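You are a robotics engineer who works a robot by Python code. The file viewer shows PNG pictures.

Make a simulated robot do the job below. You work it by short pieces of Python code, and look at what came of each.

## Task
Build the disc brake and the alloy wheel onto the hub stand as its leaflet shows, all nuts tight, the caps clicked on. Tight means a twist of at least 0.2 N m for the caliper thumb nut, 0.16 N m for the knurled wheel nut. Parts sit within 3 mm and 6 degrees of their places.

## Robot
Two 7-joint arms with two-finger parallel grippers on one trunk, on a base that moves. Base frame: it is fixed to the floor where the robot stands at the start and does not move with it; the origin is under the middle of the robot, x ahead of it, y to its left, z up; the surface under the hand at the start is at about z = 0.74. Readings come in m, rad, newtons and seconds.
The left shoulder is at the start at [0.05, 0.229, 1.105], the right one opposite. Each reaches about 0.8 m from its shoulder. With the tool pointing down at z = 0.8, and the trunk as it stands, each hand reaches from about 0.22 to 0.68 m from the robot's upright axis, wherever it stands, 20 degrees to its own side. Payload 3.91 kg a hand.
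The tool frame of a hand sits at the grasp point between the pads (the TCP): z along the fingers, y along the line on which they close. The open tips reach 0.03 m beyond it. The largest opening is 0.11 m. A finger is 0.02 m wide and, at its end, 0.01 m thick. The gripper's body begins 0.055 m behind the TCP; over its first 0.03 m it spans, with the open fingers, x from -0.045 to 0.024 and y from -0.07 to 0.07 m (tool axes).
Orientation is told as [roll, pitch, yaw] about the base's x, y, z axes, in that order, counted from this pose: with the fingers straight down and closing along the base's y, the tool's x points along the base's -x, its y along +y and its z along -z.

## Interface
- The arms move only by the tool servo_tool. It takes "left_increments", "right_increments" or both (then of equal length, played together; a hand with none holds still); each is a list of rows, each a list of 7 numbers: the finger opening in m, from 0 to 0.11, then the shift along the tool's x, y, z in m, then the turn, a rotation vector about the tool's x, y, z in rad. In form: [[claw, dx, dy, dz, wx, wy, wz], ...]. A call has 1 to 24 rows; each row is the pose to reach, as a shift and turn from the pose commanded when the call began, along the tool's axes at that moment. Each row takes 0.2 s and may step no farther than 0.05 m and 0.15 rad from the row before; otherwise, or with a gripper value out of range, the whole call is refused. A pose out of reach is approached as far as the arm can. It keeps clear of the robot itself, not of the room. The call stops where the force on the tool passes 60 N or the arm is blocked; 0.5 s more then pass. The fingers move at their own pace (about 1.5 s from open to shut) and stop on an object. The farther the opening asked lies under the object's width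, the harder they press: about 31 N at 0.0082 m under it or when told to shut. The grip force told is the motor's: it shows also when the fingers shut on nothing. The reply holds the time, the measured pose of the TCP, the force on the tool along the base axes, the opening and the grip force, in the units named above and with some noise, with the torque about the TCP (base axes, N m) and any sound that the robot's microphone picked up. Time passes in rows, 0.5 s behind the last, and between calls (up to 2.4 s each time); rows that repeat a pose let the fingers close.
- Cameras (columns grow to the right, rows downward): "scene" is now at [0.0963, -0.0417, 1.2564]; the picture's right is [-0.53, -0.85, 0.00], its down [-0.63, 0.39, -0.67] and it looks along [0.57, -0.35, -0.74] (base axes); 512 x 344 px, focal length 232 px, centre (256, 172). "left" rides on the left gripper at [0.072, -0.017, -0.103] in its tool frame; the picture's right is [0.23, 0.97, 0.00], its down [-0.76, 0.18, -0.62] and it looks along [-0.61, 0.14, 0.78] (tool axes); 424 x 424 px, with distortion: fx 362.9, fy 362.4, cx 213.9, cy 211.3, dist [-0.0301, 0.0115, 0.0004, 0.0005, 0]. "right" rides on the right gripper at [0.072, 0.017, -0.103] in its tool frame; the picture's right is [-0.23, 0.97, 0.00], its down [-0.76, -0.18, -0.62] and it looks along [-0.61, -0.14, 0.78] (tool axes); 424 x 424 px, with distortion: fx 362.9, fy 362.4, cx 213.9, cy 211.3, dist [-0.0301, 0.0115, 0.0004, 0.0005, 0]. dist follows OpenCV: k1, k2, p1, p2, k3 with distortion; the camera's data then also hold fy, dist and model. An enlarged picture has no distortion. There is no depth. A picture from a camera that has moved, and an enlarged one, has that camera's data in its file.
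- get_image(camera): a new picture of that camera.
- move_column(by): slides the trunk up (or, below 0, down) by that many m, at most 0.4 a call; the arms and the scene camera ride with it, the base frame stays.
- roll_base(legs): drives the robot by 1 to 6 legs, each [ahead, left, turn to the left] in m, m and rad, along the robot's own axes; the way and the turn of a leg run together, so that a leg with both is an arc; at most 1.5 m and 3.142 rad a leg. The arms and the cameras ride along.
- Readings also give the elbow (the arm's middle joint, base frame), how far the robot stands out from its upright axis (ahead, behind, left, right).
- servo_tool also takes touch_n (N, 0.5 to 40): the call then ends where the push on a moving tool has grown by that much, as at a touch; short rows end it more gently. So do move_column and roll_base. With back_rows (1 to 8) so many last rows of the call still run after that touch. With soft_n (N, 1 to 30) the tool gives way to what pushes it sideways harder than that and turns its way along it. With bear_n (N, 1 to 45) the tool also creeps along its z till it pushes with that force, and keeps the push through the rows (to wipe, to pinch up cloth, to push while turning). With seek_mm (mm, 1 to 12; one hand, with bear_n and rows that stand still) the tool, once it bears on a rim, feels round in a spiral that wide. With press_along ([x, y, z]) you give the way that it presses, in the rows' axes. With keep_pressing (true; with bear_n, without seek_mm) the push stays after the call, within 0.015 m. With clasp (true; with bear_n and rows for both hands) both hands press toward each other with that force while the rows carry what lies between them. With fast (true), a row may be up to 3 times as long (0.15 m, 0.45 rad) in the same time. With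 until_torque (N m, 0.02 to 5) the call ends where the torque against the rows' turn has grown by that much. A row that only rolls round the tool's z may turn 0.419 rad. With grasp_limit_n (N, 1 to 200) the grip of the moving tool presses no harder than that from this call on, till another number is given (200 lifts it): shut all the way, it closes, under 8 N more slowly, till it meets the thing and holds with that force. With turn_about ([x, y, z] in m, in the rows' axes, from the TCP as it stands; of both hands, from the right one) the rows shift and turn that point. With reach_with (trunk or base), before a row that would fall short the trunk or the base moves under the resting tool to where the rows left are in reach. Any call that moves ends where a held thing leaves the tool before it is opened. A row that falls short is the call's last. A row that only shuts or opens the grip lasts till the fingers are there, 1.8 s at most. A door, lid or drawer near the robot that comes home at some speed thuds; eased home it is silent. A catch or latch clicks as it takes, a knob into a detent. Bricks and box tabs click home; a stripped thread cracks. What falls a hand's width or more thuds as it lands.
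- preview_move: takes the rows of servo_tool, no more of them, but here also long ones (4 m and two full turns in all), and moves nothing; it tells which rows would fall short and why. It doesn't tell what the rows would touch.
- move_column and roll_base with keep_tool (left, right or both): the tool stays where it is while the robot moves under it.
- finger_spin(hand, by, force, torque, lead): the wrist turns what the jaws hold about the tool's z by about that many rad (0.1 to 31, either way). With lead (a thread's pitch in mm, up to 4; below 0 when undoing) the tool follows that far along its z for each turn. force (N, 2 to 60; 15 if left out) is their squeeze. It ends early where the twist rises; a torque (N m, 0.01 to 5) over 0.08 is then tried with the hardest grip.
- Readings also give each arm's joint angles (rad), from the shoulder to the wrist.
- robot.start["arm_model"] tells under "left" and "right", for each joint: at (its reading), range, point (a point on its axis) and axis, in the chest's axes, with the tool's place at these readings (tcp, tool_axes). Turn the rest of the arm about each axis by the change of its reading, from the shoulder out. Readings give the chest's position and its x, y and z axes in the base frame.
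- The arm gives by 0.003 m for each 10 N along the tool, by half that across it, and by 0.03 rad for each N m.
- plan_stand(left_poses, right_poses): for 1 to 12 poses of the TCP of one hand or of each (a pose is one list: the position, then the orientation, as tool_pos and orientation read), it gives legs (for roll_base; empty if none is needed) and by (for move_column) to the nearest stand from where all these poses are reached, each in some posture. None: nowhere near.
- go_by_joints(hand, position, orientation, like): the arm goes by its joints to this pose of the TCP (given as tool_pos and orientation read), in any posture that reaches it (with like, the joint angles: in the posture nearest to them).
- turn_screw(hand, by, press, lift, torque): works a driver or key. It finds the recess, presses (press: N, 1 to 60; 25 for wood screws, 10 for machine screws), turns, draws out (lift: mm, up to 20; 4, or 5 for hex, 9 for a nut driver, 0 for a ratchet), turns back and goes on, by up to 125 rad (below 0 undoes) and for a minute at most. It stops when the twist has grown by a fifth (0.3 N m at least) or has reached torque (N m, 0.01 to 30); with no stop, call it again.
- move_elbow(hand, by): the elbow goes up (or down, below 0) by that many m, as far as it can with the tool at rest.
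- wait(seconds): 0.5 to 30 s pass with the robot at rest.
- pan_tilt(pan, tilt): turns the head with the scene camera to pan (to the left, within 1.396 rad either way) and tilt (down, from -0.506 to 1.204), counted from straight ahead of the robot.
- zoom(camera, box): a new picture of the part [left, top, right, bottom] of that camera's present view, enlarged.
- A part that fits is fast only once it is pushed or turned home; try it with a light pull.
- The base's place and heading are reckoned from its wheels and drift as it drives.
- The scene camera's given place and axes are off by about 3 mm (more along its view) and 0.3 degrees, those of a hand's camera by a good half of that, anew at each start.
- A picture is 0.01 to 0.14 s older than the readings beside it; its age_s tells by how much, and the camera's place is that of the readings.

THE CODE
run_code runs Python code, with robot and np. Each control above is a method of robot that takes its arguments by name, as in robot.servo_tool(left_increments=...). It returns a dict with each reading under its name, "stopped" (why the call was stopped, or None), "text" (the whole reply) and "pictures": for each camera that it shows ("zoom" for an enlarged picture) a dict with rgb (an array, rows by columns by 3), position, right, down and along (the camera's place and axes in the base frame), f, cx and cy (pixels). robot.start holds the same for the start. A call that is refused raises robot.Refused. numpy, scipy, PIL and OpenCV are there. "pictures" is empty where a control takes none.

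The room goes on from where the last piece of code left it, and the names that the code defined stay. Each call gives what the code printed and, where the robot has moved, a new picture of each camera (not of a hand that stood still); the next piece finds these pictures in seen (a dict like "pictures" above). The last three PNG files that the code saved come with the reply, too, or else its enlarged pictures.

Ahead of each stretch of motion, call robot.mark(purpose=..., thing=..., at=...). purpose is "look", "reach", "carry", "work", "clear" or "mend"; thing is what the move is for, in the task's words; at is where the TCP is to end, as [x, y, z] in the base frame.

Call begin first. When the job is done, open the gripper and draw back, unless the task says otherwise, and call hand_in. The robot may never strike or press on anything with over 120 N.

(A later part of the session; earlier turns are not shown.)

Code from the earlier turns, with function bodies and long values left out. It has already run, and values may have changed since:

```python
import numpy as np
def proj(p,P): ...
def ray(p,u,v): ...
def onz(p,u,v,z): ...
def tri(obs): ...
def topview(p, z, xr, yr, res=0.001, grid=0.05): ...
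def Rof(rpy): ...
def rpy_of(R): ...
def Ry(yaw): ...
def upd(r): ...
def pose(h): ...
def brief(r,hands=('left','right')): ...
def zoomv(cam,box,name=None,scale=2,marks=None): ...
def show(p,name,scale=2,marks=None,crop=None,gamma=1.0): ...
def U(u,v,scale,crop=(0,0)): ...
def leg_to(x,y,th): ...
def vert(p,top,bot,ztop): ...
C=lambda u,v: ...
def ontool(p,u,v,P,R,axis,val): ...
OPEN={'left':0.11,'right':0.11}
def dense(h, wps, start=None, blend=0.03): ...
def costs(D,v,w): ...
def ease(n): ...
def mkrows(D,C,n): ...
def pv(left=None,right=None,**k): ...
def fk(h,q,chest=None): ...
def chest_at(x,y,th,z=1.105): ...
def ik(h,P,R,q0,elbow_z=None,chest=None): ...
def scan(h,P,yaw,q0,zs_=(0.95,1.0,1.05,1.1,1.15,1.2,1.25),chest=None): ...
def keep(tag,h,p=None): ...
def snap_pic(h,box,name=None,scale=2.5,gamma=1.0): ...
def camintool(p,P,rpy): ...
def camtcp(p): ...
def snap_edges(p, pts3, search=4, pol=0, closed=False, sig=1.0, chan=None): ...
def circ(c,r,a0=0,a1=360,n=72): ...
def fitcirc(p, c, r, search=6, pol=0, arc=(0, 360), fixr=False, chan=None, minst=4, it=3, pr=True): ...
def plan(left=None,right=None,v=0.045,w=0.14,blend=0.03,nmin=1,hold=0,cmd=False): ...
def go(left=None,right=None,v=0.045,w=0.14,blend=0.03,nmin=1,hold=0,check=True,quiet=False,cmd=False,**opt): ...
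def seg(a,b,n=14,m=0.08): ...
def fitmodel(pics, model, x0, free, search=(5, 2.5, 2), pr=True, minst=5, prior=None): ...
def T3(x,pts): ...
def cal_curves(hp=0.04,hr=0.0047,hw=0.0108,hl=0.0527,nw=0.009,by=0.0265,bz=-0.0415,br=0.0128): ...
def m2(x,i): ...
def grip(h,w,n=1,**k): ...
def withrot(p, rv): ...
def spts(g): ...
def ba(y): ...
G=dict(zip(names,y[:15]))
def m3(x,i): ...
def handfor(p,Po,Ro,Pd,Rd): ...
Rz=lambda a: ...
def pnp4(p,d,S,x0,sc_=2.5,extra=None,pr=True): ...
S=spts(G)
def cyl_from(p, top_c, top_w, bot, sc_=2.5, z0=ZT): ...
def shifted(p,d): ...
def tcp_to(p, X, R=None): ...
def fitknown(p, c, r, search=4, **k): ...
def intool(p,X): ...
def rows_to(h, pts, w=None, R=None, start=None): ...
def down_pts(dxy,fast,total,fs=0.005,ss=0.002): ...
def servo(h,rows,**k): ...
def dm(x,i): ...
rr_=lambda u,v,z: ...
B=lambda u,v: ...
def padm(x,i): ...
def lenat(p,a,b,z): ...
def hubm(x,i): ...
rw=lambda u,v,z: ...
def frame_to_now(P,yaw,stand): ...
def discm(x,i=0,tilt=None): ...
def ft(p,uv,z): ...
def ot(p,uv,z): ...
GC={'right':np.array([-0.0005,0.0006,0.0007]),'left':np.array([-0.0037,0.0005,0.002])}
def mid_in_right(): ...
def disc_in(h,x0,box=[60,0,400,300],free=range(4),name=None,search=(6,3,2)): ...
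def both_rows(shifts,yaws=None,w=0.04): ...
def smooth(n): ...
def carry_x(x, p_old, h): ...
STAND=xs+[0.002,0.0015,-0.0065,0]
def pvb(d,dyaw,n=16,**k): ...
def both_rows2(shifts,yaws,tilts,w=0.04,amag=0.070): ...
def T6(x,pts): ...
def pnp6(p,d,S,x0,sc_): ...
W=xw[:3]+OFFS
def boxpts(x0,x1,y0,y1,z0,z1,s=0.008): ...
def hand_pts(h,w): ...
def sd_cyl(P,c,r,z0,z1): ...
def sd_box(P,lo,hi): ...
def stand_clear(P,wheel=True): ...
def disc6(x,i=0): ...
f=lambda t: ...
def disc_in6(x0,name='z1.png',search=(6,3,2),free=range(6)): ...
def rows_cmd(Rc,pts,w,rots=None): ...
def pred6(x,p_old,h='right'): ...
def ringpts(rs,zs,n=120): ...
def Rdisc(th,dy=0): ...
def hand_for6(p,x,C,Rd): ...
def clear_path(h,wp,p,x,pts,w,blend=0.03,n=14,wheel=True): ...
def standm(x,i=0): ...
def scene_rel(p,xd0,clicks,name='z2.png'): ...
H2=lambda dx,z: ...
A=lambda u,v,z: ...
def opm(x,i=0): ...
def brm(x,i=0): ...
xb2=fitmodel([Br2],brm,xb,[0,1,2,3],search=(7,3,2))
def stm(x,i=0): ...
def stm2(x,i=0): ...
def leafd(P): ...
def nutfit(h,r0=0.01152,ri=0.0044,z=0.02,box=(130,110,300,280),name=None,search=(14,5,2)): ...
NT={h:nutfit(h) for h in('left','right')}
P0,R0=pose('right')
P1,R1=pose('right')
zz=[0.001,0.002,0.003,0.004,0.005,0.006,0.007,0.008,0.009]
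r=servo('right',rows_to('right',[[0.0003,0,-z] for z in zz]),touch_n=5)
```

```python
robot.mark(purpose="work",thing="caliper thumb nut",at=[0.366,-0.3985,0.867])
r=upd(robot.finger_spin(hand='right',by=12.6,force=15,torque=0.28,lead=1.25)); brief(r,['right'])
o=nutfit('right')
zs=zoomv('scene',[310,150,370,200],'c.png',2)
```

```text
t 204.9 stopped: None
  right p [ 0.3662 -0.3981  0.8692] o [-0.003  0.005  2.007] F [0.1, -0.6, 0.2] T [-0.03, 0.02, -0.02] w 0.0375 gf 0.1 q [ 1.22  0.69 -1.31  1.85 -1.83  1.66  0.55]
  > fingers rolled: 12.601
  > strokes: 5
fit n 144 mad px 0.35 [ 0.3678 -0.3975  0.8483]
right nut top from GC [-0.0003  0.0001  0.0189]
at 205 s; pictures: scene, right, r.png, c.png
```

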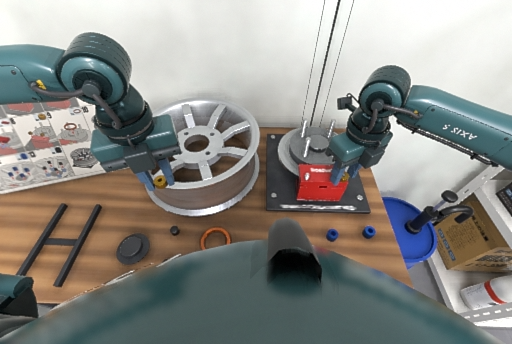

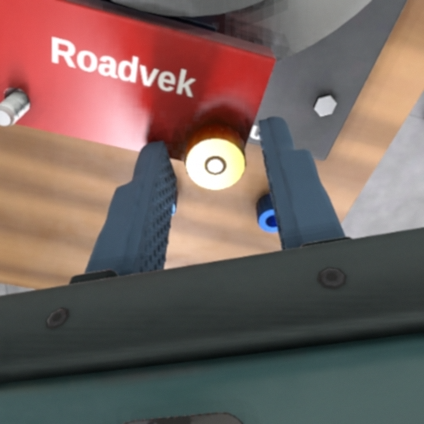

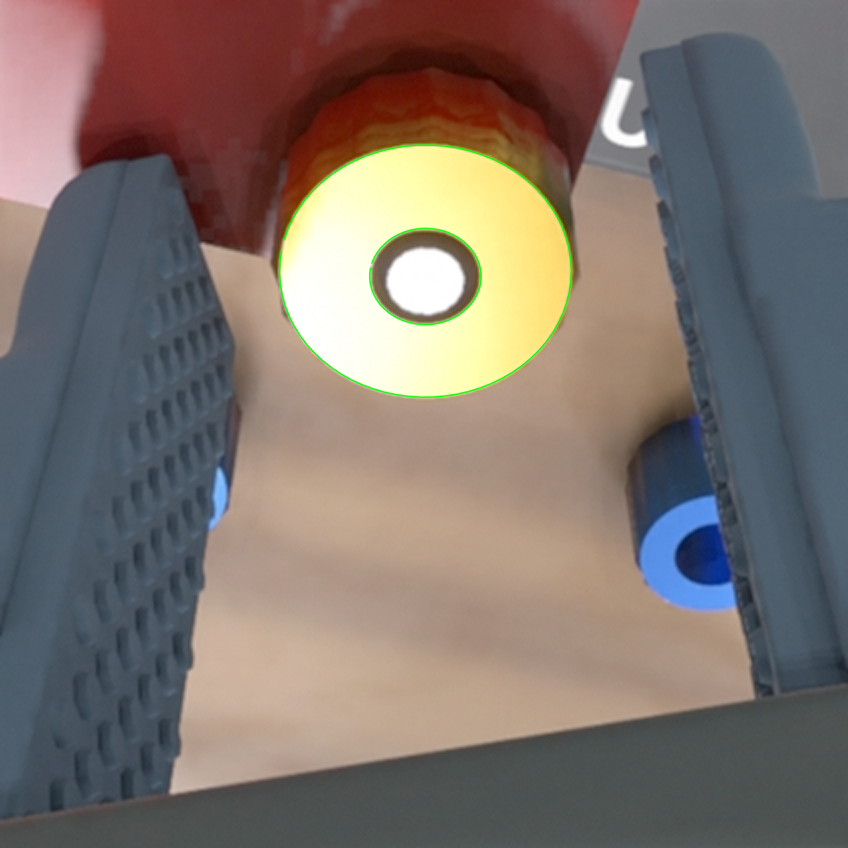

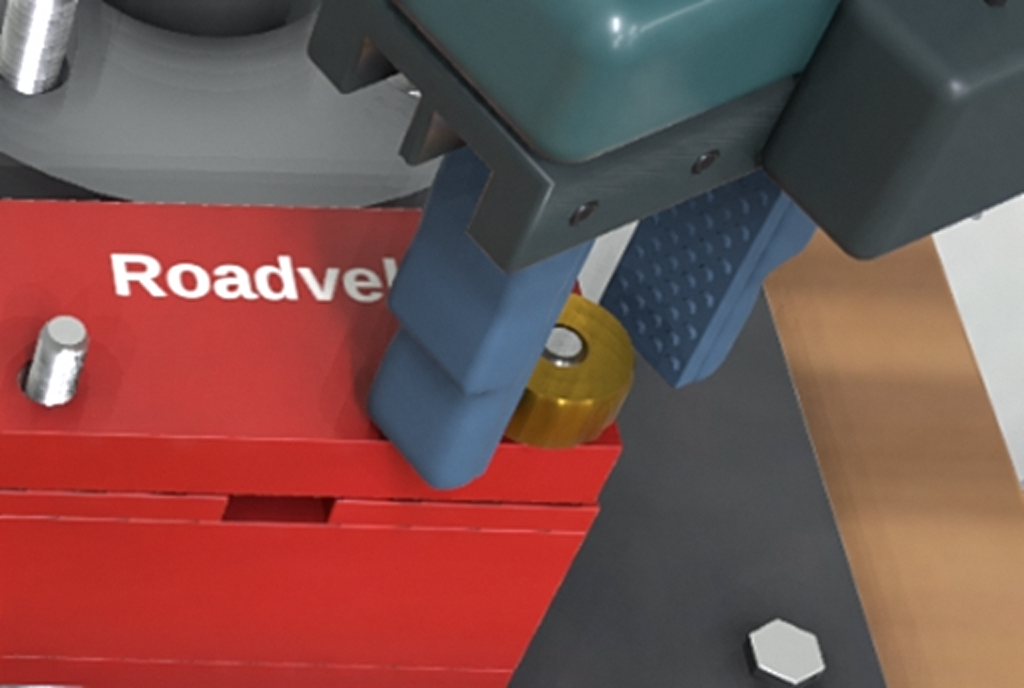

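```python
r=upd(robot.finger_spin(hand='right',by=25,force=15,torque=0.28,lead=1.25)); brief(r,['right']); print(r['text'])
o=nutfit('right')
zs=zoomv('scene',[310,150,370,200],'c.png',2)
```

```text
t 238.9 stopped: the twist at the wrist rose to the torque asked for
  right p [ 0.367  -0.3987  0.8669] o [-1.00e-03  4.00e-03  1.18e+00] F [-0.3, -0.8, 0.6] T [0.05, 0.02, 0.01] w 0.0376 gf 0.1 q [ 1.12  0.66 -1.2   1.85 -1.89  1.74  1.36]
  > fingers rolled: 6.999
  > strokes: 5
  > stopped: the twist at the wrist rose to the torque asked for
clock: 238.9
left_tool_pos: [0.7385, -0.3394, 0.938]
left_orientation: [0.001, -0.003, 1.905]
left_force: [-0.1, 0.7, -1.0]
left_mean force: [0.04, -0.19, -0.6]
left_torque: [-0.01, -0.02, 0.0]
left_grip_width: 0.0239
left_gripper_force: 29.1
left_joint angles: [1.74, 1.051, -1.714, 2.295, -1.501, 1.517, 1.689]
left_elbow: [1.0289, -0.2563, 1.1428]
right_tool_pos: [0.367, -0.3987, 0.8669]
right_orientation: [-0.001, 0.004, 1.18]
right_force: [-0.3, -0.8, 0.6]
right_mean force: [0.16, -0.06, 0.18]
right_torque: [0.05, 0.02, 0.01]
right_grip_width: 0.0376
right_gripper_force: 0.1
right_joint angles: [1.124, 0.663, -1.197, 1.847, -1.888, 1.742, 1.36]
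right_elbow: [0.1318, -0.2151, 1.0127]
trunk travel left (down, up): [-0.337, 0.166]
robot x, y, heading: [0.5684, 0.0156, -1.693]
stands out: [0.531, 0.295, 0.549, 0.473]
chest position: [0.5689, 0.0183, 1.1161]
chest axes: [[-0.1196, -0.9928, 0.0], [0.9928, -0.1196, 0.0], [0.0, 0.0, 1.0]]
head pan, tilt: [0.099, 0.899]
fingers rolled: 6.999
strokes: 5
stopped: the twist at the wrist rose to the torque asked for
fit n 137 mad px 0.24 [ 0.3673 -0.3984  0.8471]
right nut top from GC [0.     0.0002 0.0195]
at 239 s; pictures: scene, right, r.png, c.png
```

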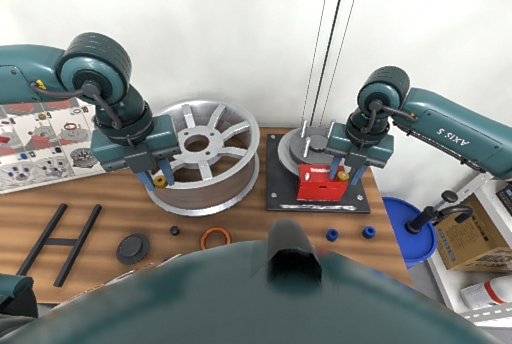

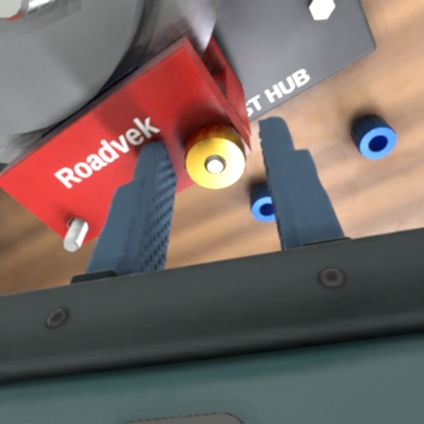

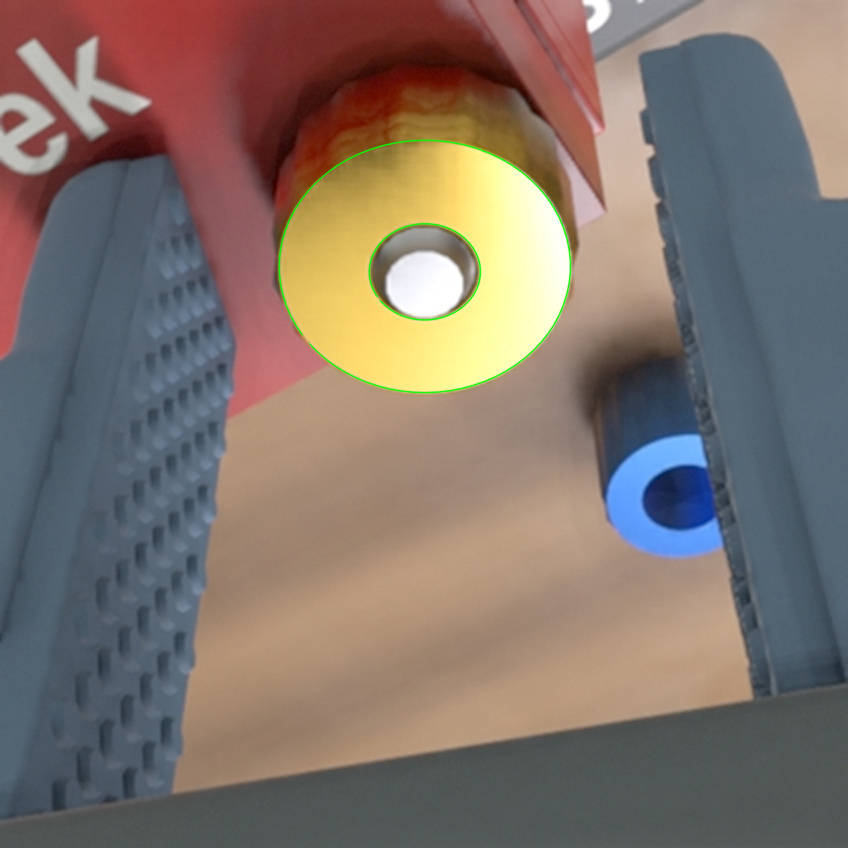

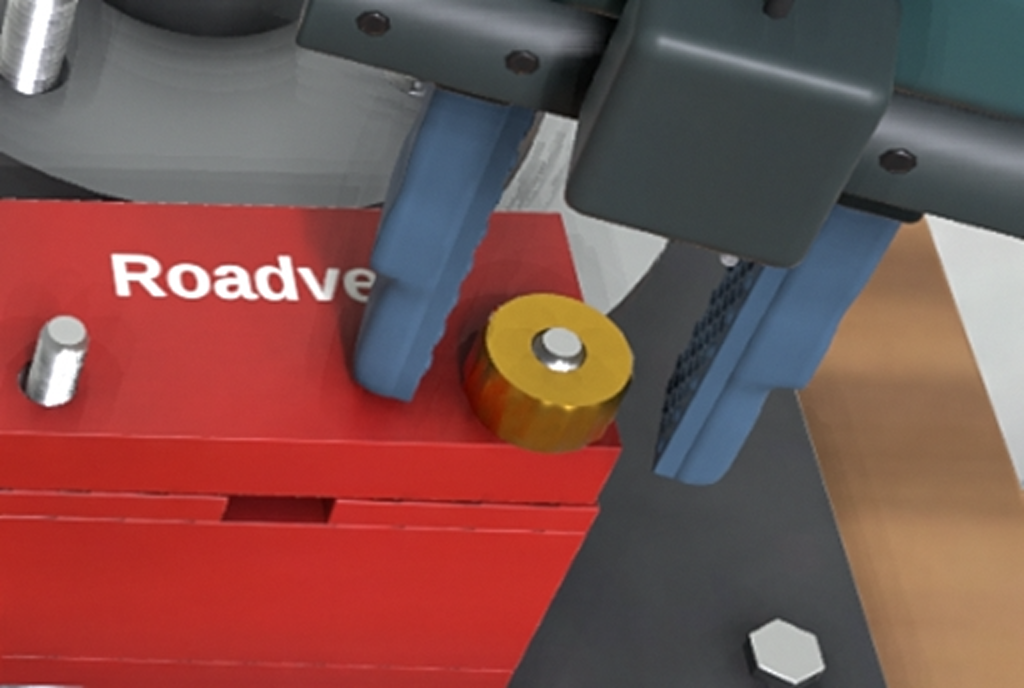

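```python
OPEN['right']=0.038
PR,_=pose('right')
wr=[(PR+[0,0,0.045],1.18,0.038),([0.30,-0.37,0.935],1.6,0.038),([0.19,-0.33,0.93],2.2,0.038)]
tl=np.array([0.4445,-0.4034,0.913])-Ry(1.9)@GC['left']
wl=[([0.60,-0.38,0.935],1.9,None),(tl,1.9,None)]
kw=plan(left=wl,right=wr,hold=1)
# let the right hand get a head start
a=len(kw['left_increments']); print(a)
kwr=plan(right=wr)['right_increments']; kwl=plan(left=wl,hold=1)['left_increments']
kwl=[[OPEN['left'],0,0,0,0,0,0]]*2+kwl; n=max(len(kwl),len(kwr)); kwr+= [kwr[-1]]*(n-len(kwr)); kwl+=[kwl[-1]]*(n-len(kwl))
print(n,robot.preview_move(left_increments=kwl,right_increments=kwr)['text'])
robot.mark(purpose="carry",thing="caliper thumb nut",at=[float(tl[0]),float(tl[1]),0.874])
r=upd(robot.servo_tool(left_increments=kwl,right_increments=kwr)); brief(r)
pL=snap_pic('left',[0,0,424,424],'b.png',scale=2.5)
NT['left']=nutfit('left')
```

```text
11
12 every row is in reach
t 241.5 stopped: None
  left p [ 0.4456 -0.4057  0.916 ] o [-0.002  0.003  1.894] F [-0.7, -0.1, -0.5] T [-0.03, -0.02, -0.01] w 0.0239 gf 28.9 q [ 1.62  0.03 -1.68  1.41 -1.5   1.48  1.82]
  right p [ 0.1912 -0.329   0.9305] o [ 0.004 -0.003  2.2  ] F [0.4, -0.6, -0.4] T [-0.02, -0.01, 0.0] w 0.0376 gf 0.1 q [ 1.19  1.26 -1.13  2.03 -1.64  1.7  -0.01]
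  > left joints allow a turn about the tool's z of: [4.712, -1.222]
  > right joints allow a turn about the tool's z of: [2.967, -2.967]
fit n 139 mad px 0.22 [ 0.4463 -0.4052  0.8959]
left nut top from GC [ 0.0002 -0.0001  0.0195]
at 242 s; pictures: scene, right, left, b.png, l.png
```

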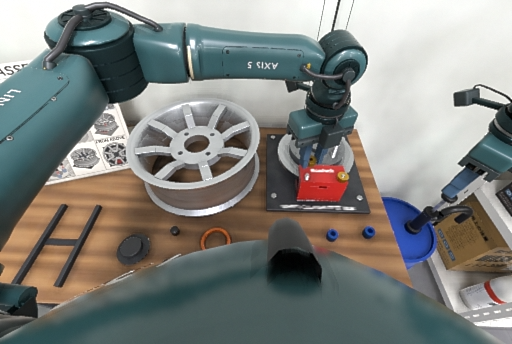

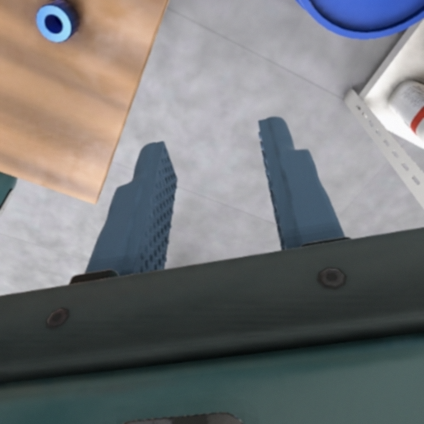

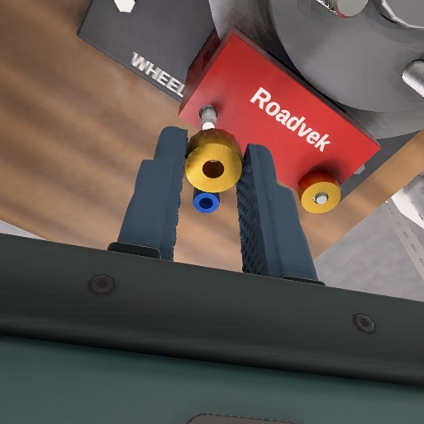

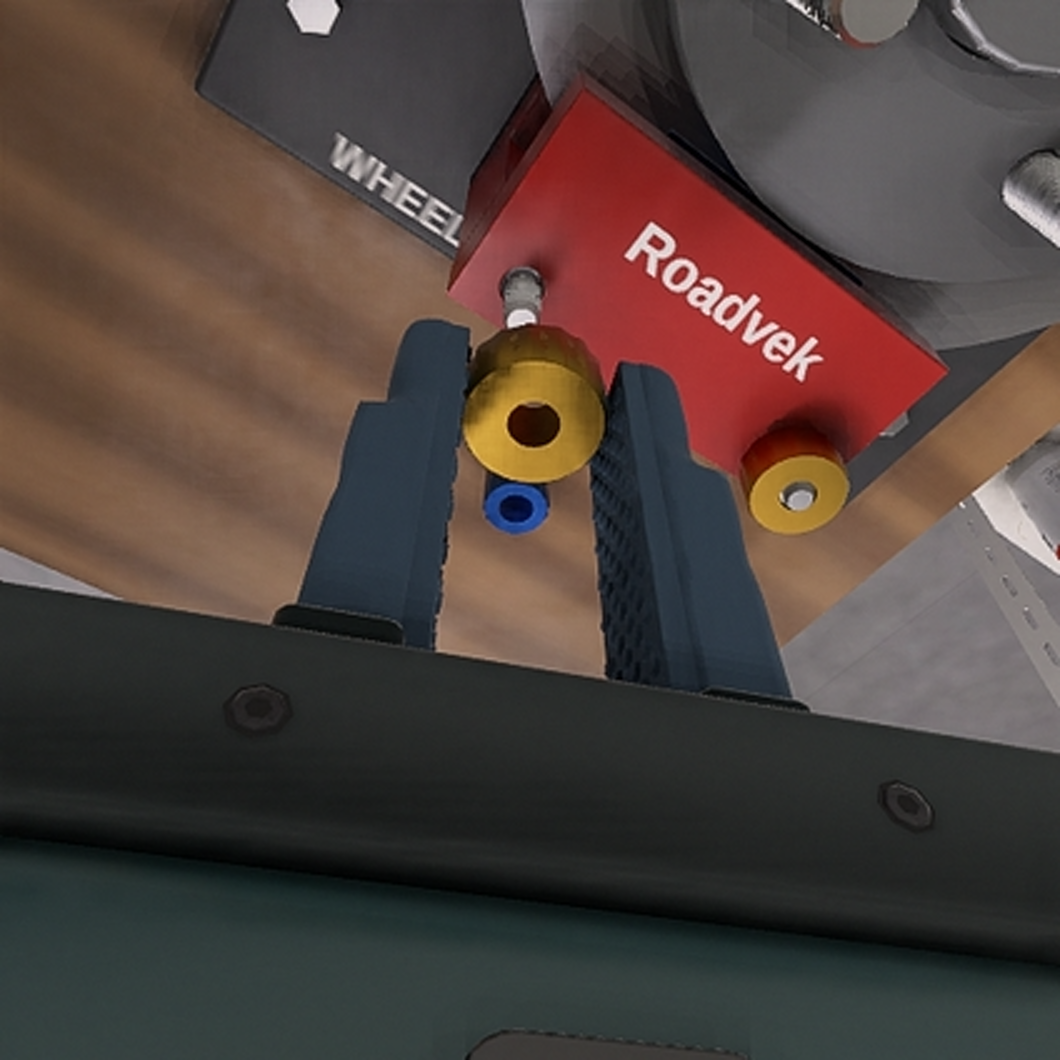

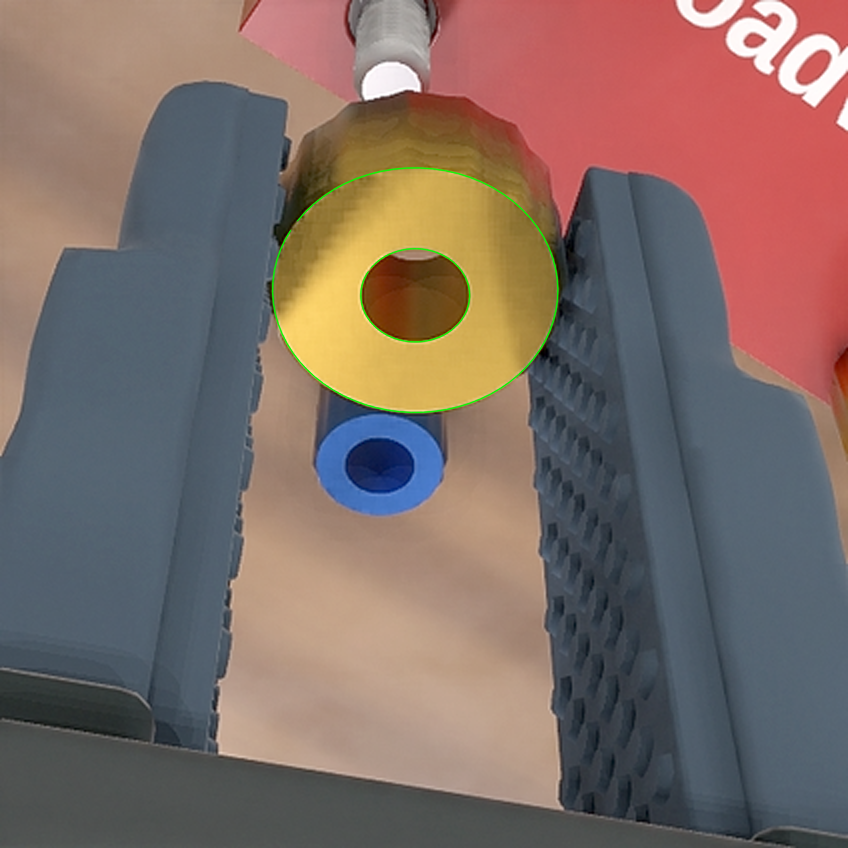

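```python
pz=snap_pic('left',(130,110,300,280))
uvp=proj(pL,onz(pz,*U(391,87,2),0.85)[None])[0]
xs=pnp4(pL,{'pin+':tuple((uvp+0.5)*2.5-0.5),'pin-':(799,498),'b+f':(314,12)},S,STAND)
xbr=fitmodel([pL],lambda x,i:brm(x)[1:4],np.r_[xs[0],xs[1],xs[2]+0.0745,xs[3],xb2[4:8]],[0,1,2,3],search=(4,2,1.5))
pin=onz(pz,*U(391,87,2),xs[2]+G['Hp']); 
nut=camtcp(pL)+pL['R']@(NT['left']+[0,0,0.013]); print(pin,'nut bottom',nut,'delta',pin-nut)
cn=fitmodel([pL],lambda x,i:[(circ(x[:3],0.01152),True,0)],T3(xs,np.array([S['pin-']]))[0]-[0,0,0.002],[0,1,2],search=(3,2))
```

```text
[ 0.4063 -0.3982  0.7579 -0.0485] rms 0.11
fit n 49 mad px 0.22 [ 0.4071 -0.3992  0.8346 -0.0538  0.053   0.0111 -0.04    0.0048]
[ 0.44630772 -0.40022323  0.84846386] nut bottom [ 0.44636463 -0.405213    0.88287997] delta [-5.69090761e-05  4.98976720e-03 -3.44161127e-02]
fit n 72 mad px 0.06 [ 0.3671 -0.3968  0.8488]
at 242 s; pictures: 357_zoom.png
```

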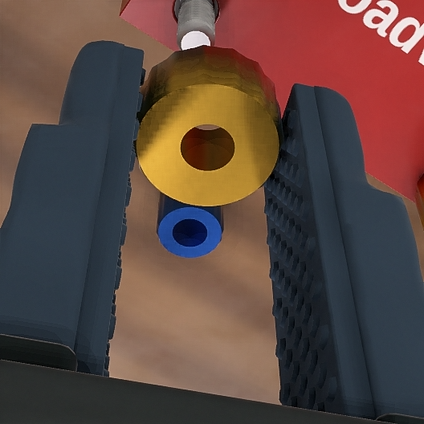

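```python
pinL=onz(pz,*U(391,87,2),0.8498); d=pinL-nut; print(d)
xbr=fitmodel([pL],lambda x,i:brm(x)[1:4],np.r_[xs[0],xs[1],0.8348,xs[3],xb2[4:8]],[0,1,3],search=(4,2,1.5))
off_pin=pinL-xbr[:3]; off_n1=pinL-cn
P0,R0=pose('left')
r=go(left=[(P0+[d[0],d[1],-0.012],None,None),(P0+[d[0],d[1],d[2]+0.003],None,None)],v=0.01,blend=0.008,hold=1)
pL2=snap_pic('left',[0,0,424,424])
xb_=fitmodel([pL2],lambda x,i:brm(x)[1:4],xbr,[0,1,2,3],search=(6,3,1.5))
cn2=fitmodel([pL2],lambda x,i:[(circ(x[:3],0.01152),True,0)],cn,[0,1,2],search=(6,3,2))
nut2=camtcp(pL2)+pL2['R']@(NT['left']+[0,0,0.013])
print(xb_[:3]+off_pin-nut2, cn2+off_n1-nut2)
show(pL2,'a.png',2.5,marks=[m[0] for m in brm(xb_)]+[circ(cn2,0.0115)])
zs=zoomv('scene',[290,150,350,200],'c.png',2)
```

```text
[ 0.00025507  0.00444039 -0.03307997]
fit n 49 mad px 0.22 [ 0.4071 -0.3992  0.8348 -0.0505  0.053   0.0111 -0.04    0.0048]
t 242.9 stopped: None
  left p [ 0.447  -0.4018  0.8854] o [-0.002  0.003  1.894] F [-1.0, -0.7, -0.7] T [0.02, -0.05, 0.01] w 0.0239 gf 28.9 q [ 1.58  0.03 -1.71  1.42 -1.55  1.43  1.84]
  > left joints allow a turn about the tool's z of: [4.712, -1.222]
fit n 47 mad px 0.20 [ 0.4079 -0.3983  0.835  -0.0582  0.053   0.0111 -0.04    0.0048]
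fit n 72 mad px 0.09 [ 0.3673 -0.3957  0.8481]
[-0.00036941 -0.00011126 -0.00146075] [-0.00101761  0.00018629 -0.00237624]
at 243 s; pictures: scene, left, a.png, c.png
```

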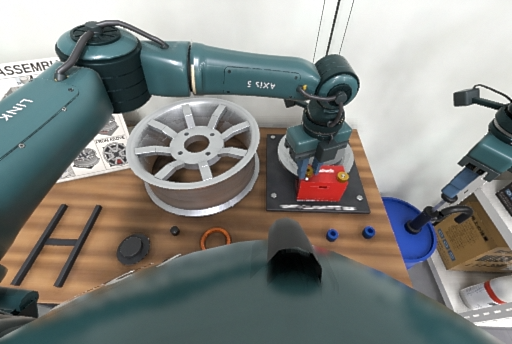

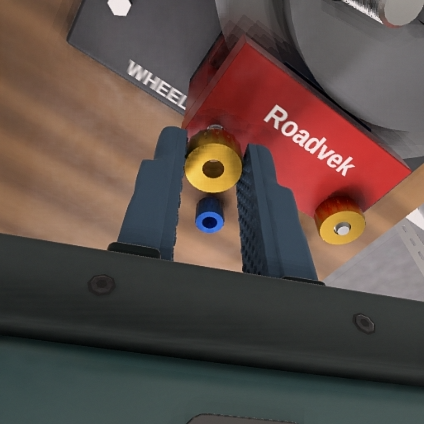

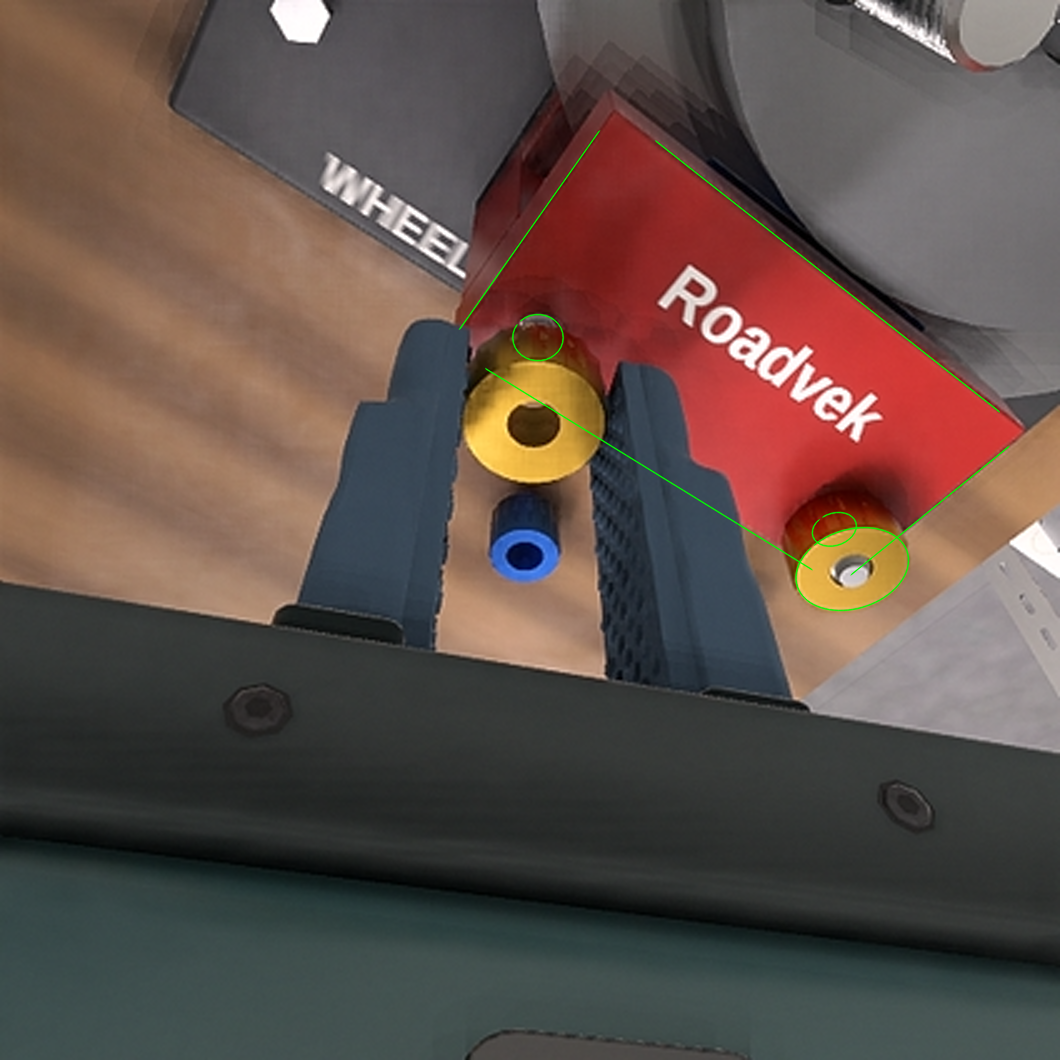

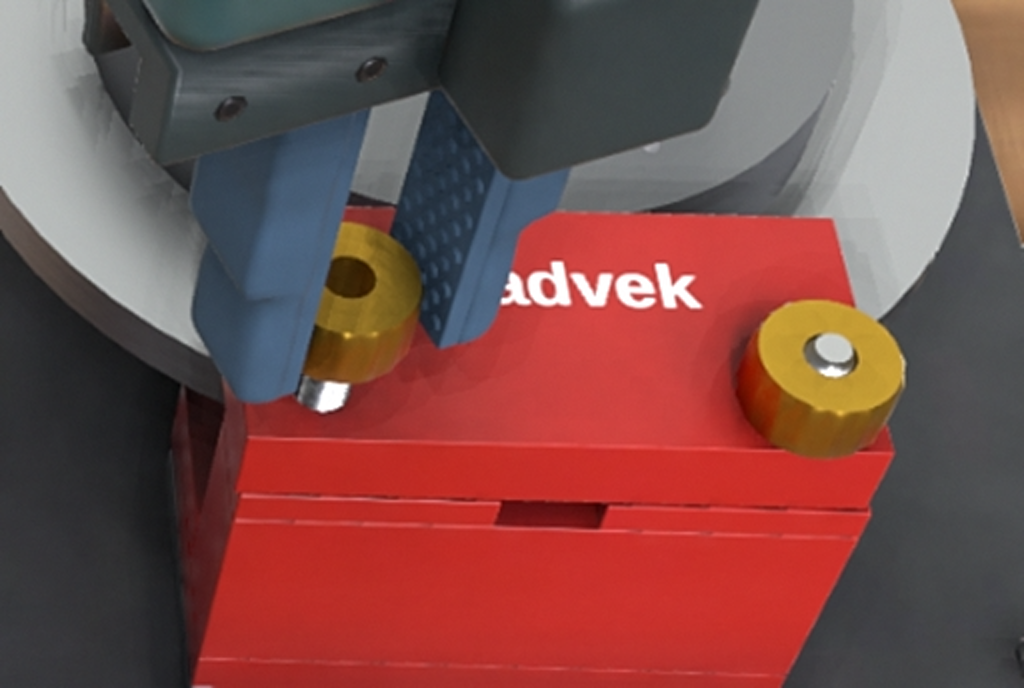

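```python
P1,R1=pose('left')
zz=[0.001,0.0025,0.004,0.006,0.008,0.010,0.0115,0.013,0.0145,0.016,0.0175]
r=servo('left',rows_to('left',[[-0.0005,0,-z] for z in zz]),touch_n=5)
print(np.array(r['left_tool_pos'])-P1)
o=nutfit('left')
zs=zoomv('scene',[290,150,350,200],'c.png',2)
```

```text
t 245.7 stopped: stopped in row 11 (left hand): the force on the tool changed by as much as was asked; the commanded pose now lies on the row's line, as far along as the tool got
  left p [ 0.4455 -0.4017  0.8731] o [-2.000e-03  1.000e-03  1.894e+00] F [0.5, -0.6, -0.2] T [0.04, -0.01, -0.03] w 0.0239 gf 29.0 q [ 1.55  0.02 -1.73  1.41 -1.56  1.41  1.84]
  > left joints allow a turn about the tool's z of: [4.712, -1.047]
  > stopped in row 11 (left hand): the force on the tool changed by as much as was asked; the commanded pose now lies on the row's line, as far along as the tool got
[-1.50e-03  1.00e-04 -1.23e-02]
fit n 138 mad px 0.23 [ 0.4461 -0.3999  0.8514]
left nut top from GC [ 0.0003 -0.0001  0.0196]
at 246 s; pictures: scene, left, l.png, c.png
```

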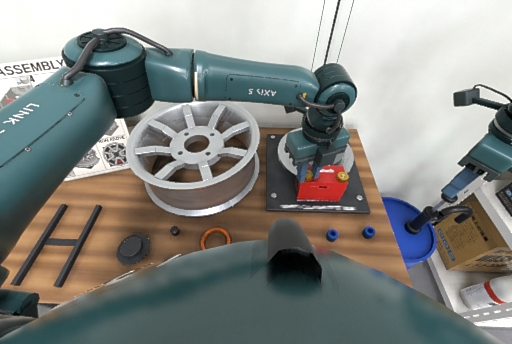

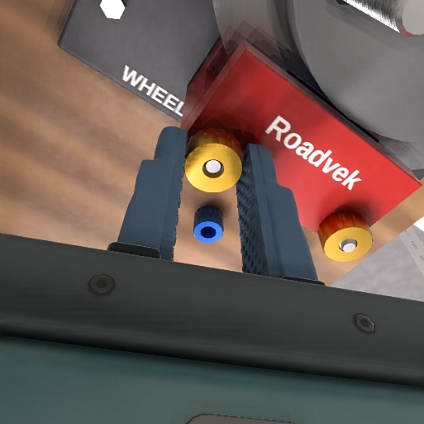

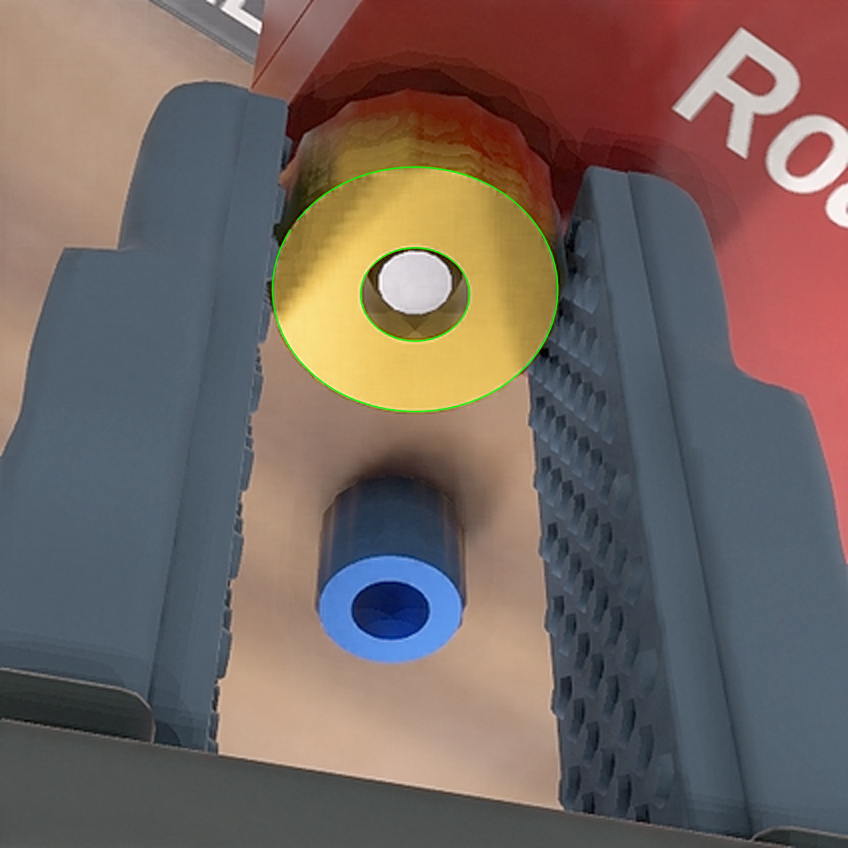

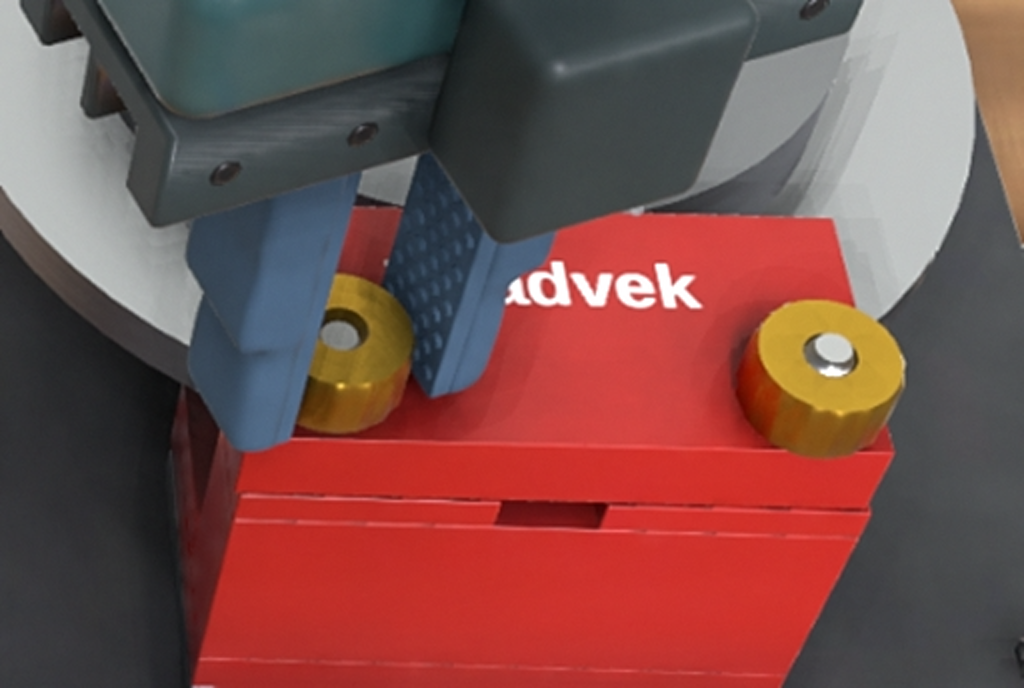

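```python
robot.mark(purpose="work",thing="caliper thumb nut",at=[0.4455,-0.4017,0.869])
r=upd(robot.finger_spin(hand='left',by=28,force=15,torque=0.28,lead=1.25)); brief(r,['left'])
o=nutfit('left')
zs=zoomv('scene',[290,150,350,200],'c.png',2)
```

```text
t 303.9 stopped: None
  left p [ 0.4475 -0.4027  0.8686] o [-1.000e-03  6.000e-03 -2.473e+00] F [0.6, 0.6, 0.4] T [0.01, 0.0, -0.01] w 0.0381 gf 0.1 q [ 1.51  0.03 -1.69  1.4  -1.6   1.45 -2.54]
  > fingers rolled: 20.071
  > strokes: 7
fit n 139 mad px 0.22 [ 0.444  -0.406   0.8481]
left nut top from GC [-0.0011 -0.0006  0.0193]
at 304 s; pictures: scene, left, l.png, c.png
```

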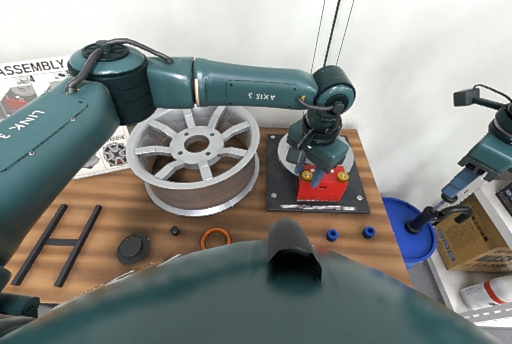

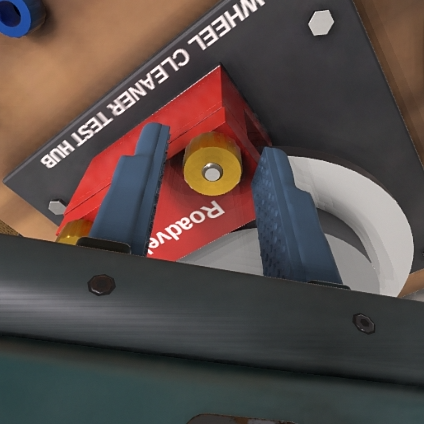

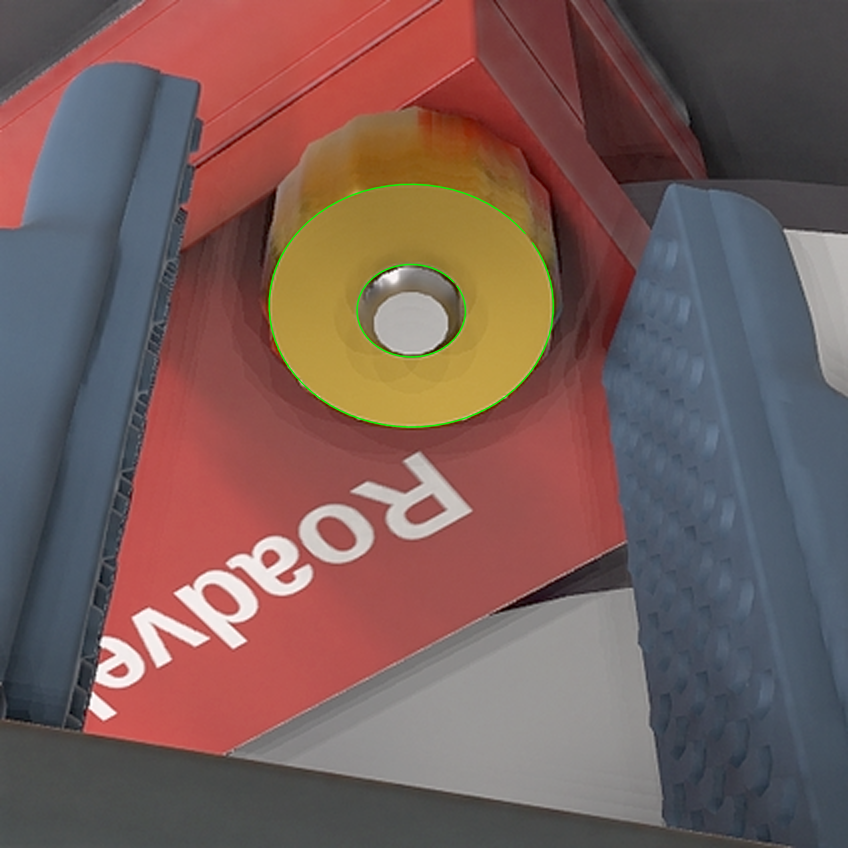

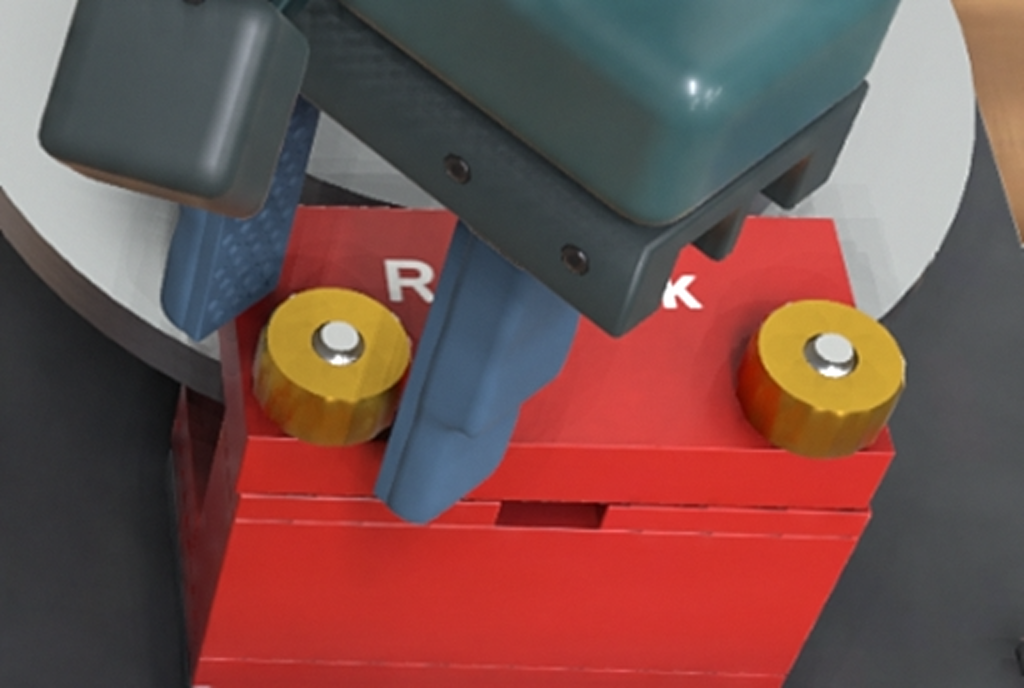

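```python
r=upd(robot.finger_spin(hand='left',by=6,force=15,torque=0.28,lead=1.25)); brief(r,['left'])
o=nutfit('left')
zs=zoomv('scene',[290,150,350,200],'c.png',2)
```

```text
t 337.3 stopped: the twist at the wrist rose to the torque asked for
  left p [ 0.4475 -0.4032  0.8684] o [ 0.005 -0.014 -0.149] F [-0.3, -0.2, 0.3] T [-0.01, -0.02, -0.01] w 0.0384 gf 0.1 q [ 1.49  0.02 -1.66  1.4  -1.64  1.48 -0.22]
  > fingers rolled: 3.84
  > strokes: 4
  > stopped: the twist at the wrist rose to the torque asked for
fit n 131 mad px 0.27 [ 0.4522 -0.4036  0.8476]
left nut top from GC [ 0.0004 -0.0004  0.0194]
at 337 s; pictures: scene, left, l.png, c.png
```

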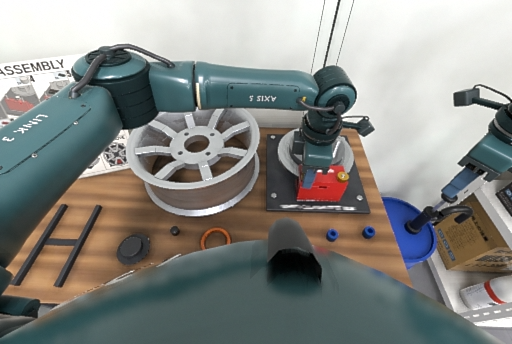

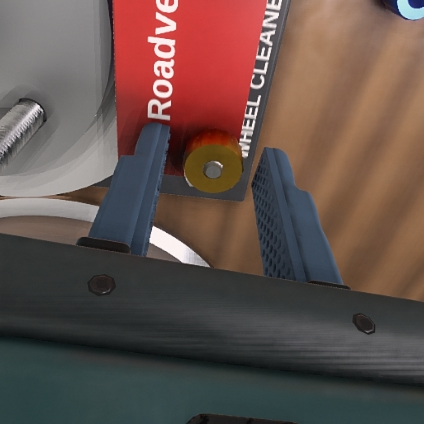

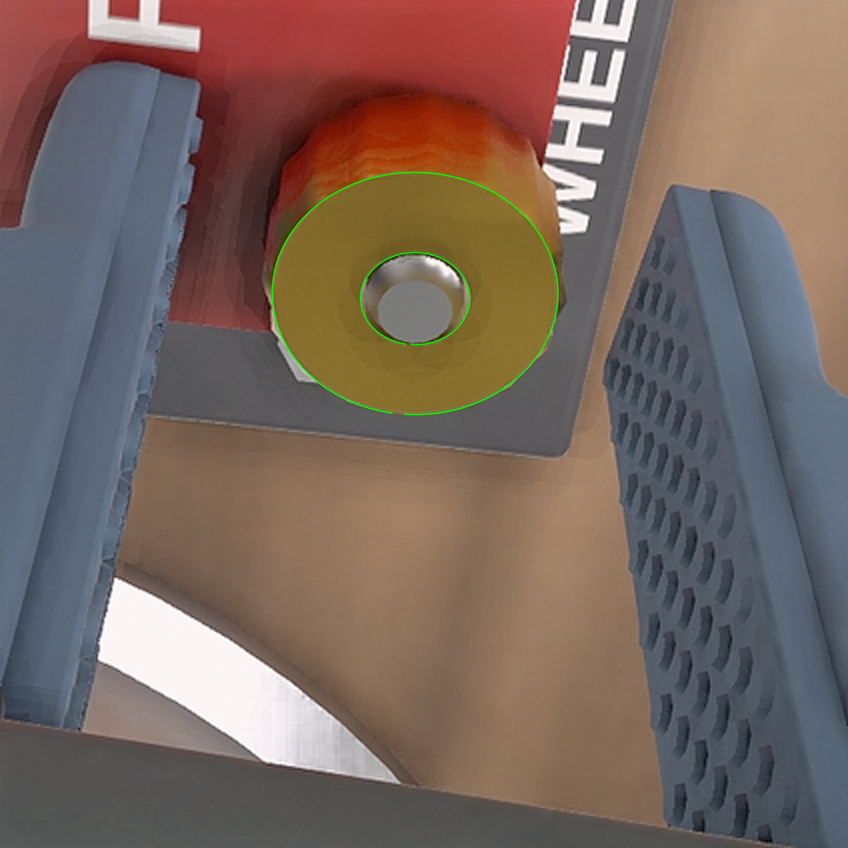

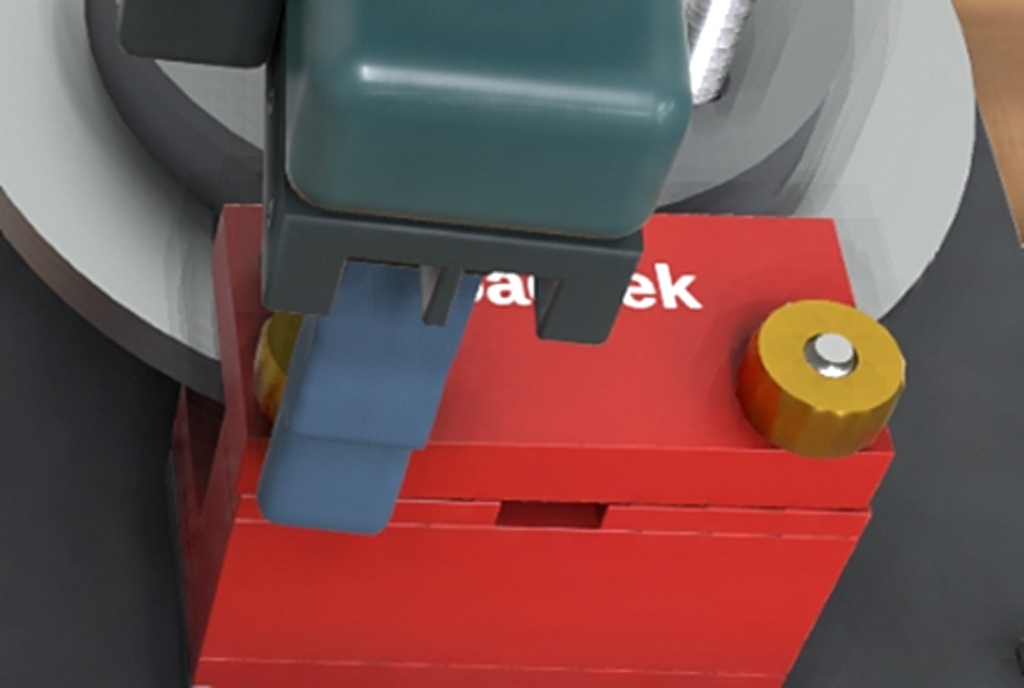

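```python
OPEN['left']=0.038
PL,_=pose('left')
wl=[(PL+[0,0,0.045],-0.15,0.038),([0.55,-0.32,0.92],-0.8,0.085),([0.652,-0.288,0.89],-1.25,0.085),([0.655,-0.29,0.835],-1.33,0.085)]
D_=dense('left',wl); hp=hand_pts('left',0.085); print(W)
print([round(sd_cyl(D_[0][i]+hp@D_[1][i].T,W,0.166,0.74,0.861).min(),3) for i in np.linspace(0,len(D_[0])-1,14).astype(int)], sd_cyl(np.array([0.656,-0.292,0.771])+hp@Ry(-1.33).T,W,0.166,0.74,0.861).min())
pv(left=wl+[([0.656,-0.292,0.771],-1.33,0.085)])
robot.mark(purpose="reach",thing="centring ring",at=[0.656,-0.292,0.772])
r=go(left=wl,hold=1)
pL=snap_pic('left',[0,0,424,424],'a.png',scale=2.5)
zs=zoomv('scene',[280,130,380,230],'b.png',2)
```

```text
[ 0.7150779  -0.52692869  0.83143844]
[np.float64(0.107), np.float64(0.108), np.float64(0.105), np.float64(0.102), np.float64(0.096), np.float64(0.093), np.float64(0.092), np.float64(0.088), np.float64(0.081), np.float64(0.075), np.float64(0.072), np.float64(0.073), np.float64(0.071), np.float64(0.053)] 0.03025219932675896
13 every row is in reach
t 340.1 stopped: None
  left p [ 0.6553 -0.2904  0.835 ] o [-0.007 -0.004 -1.33 ] F [-0.2, 1.0, 0.3] T [0.0, 0.01, 0.01] w 0.0849 gf 0.1 q [ 1.41  0.72 -1.78  2.31 -1.88  1.41 -1.16]
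  > left joints allow a turn about the tool's z of: [1.92, -4.363]
at 340 s; pictures: scene, left, a.png, b.png
```

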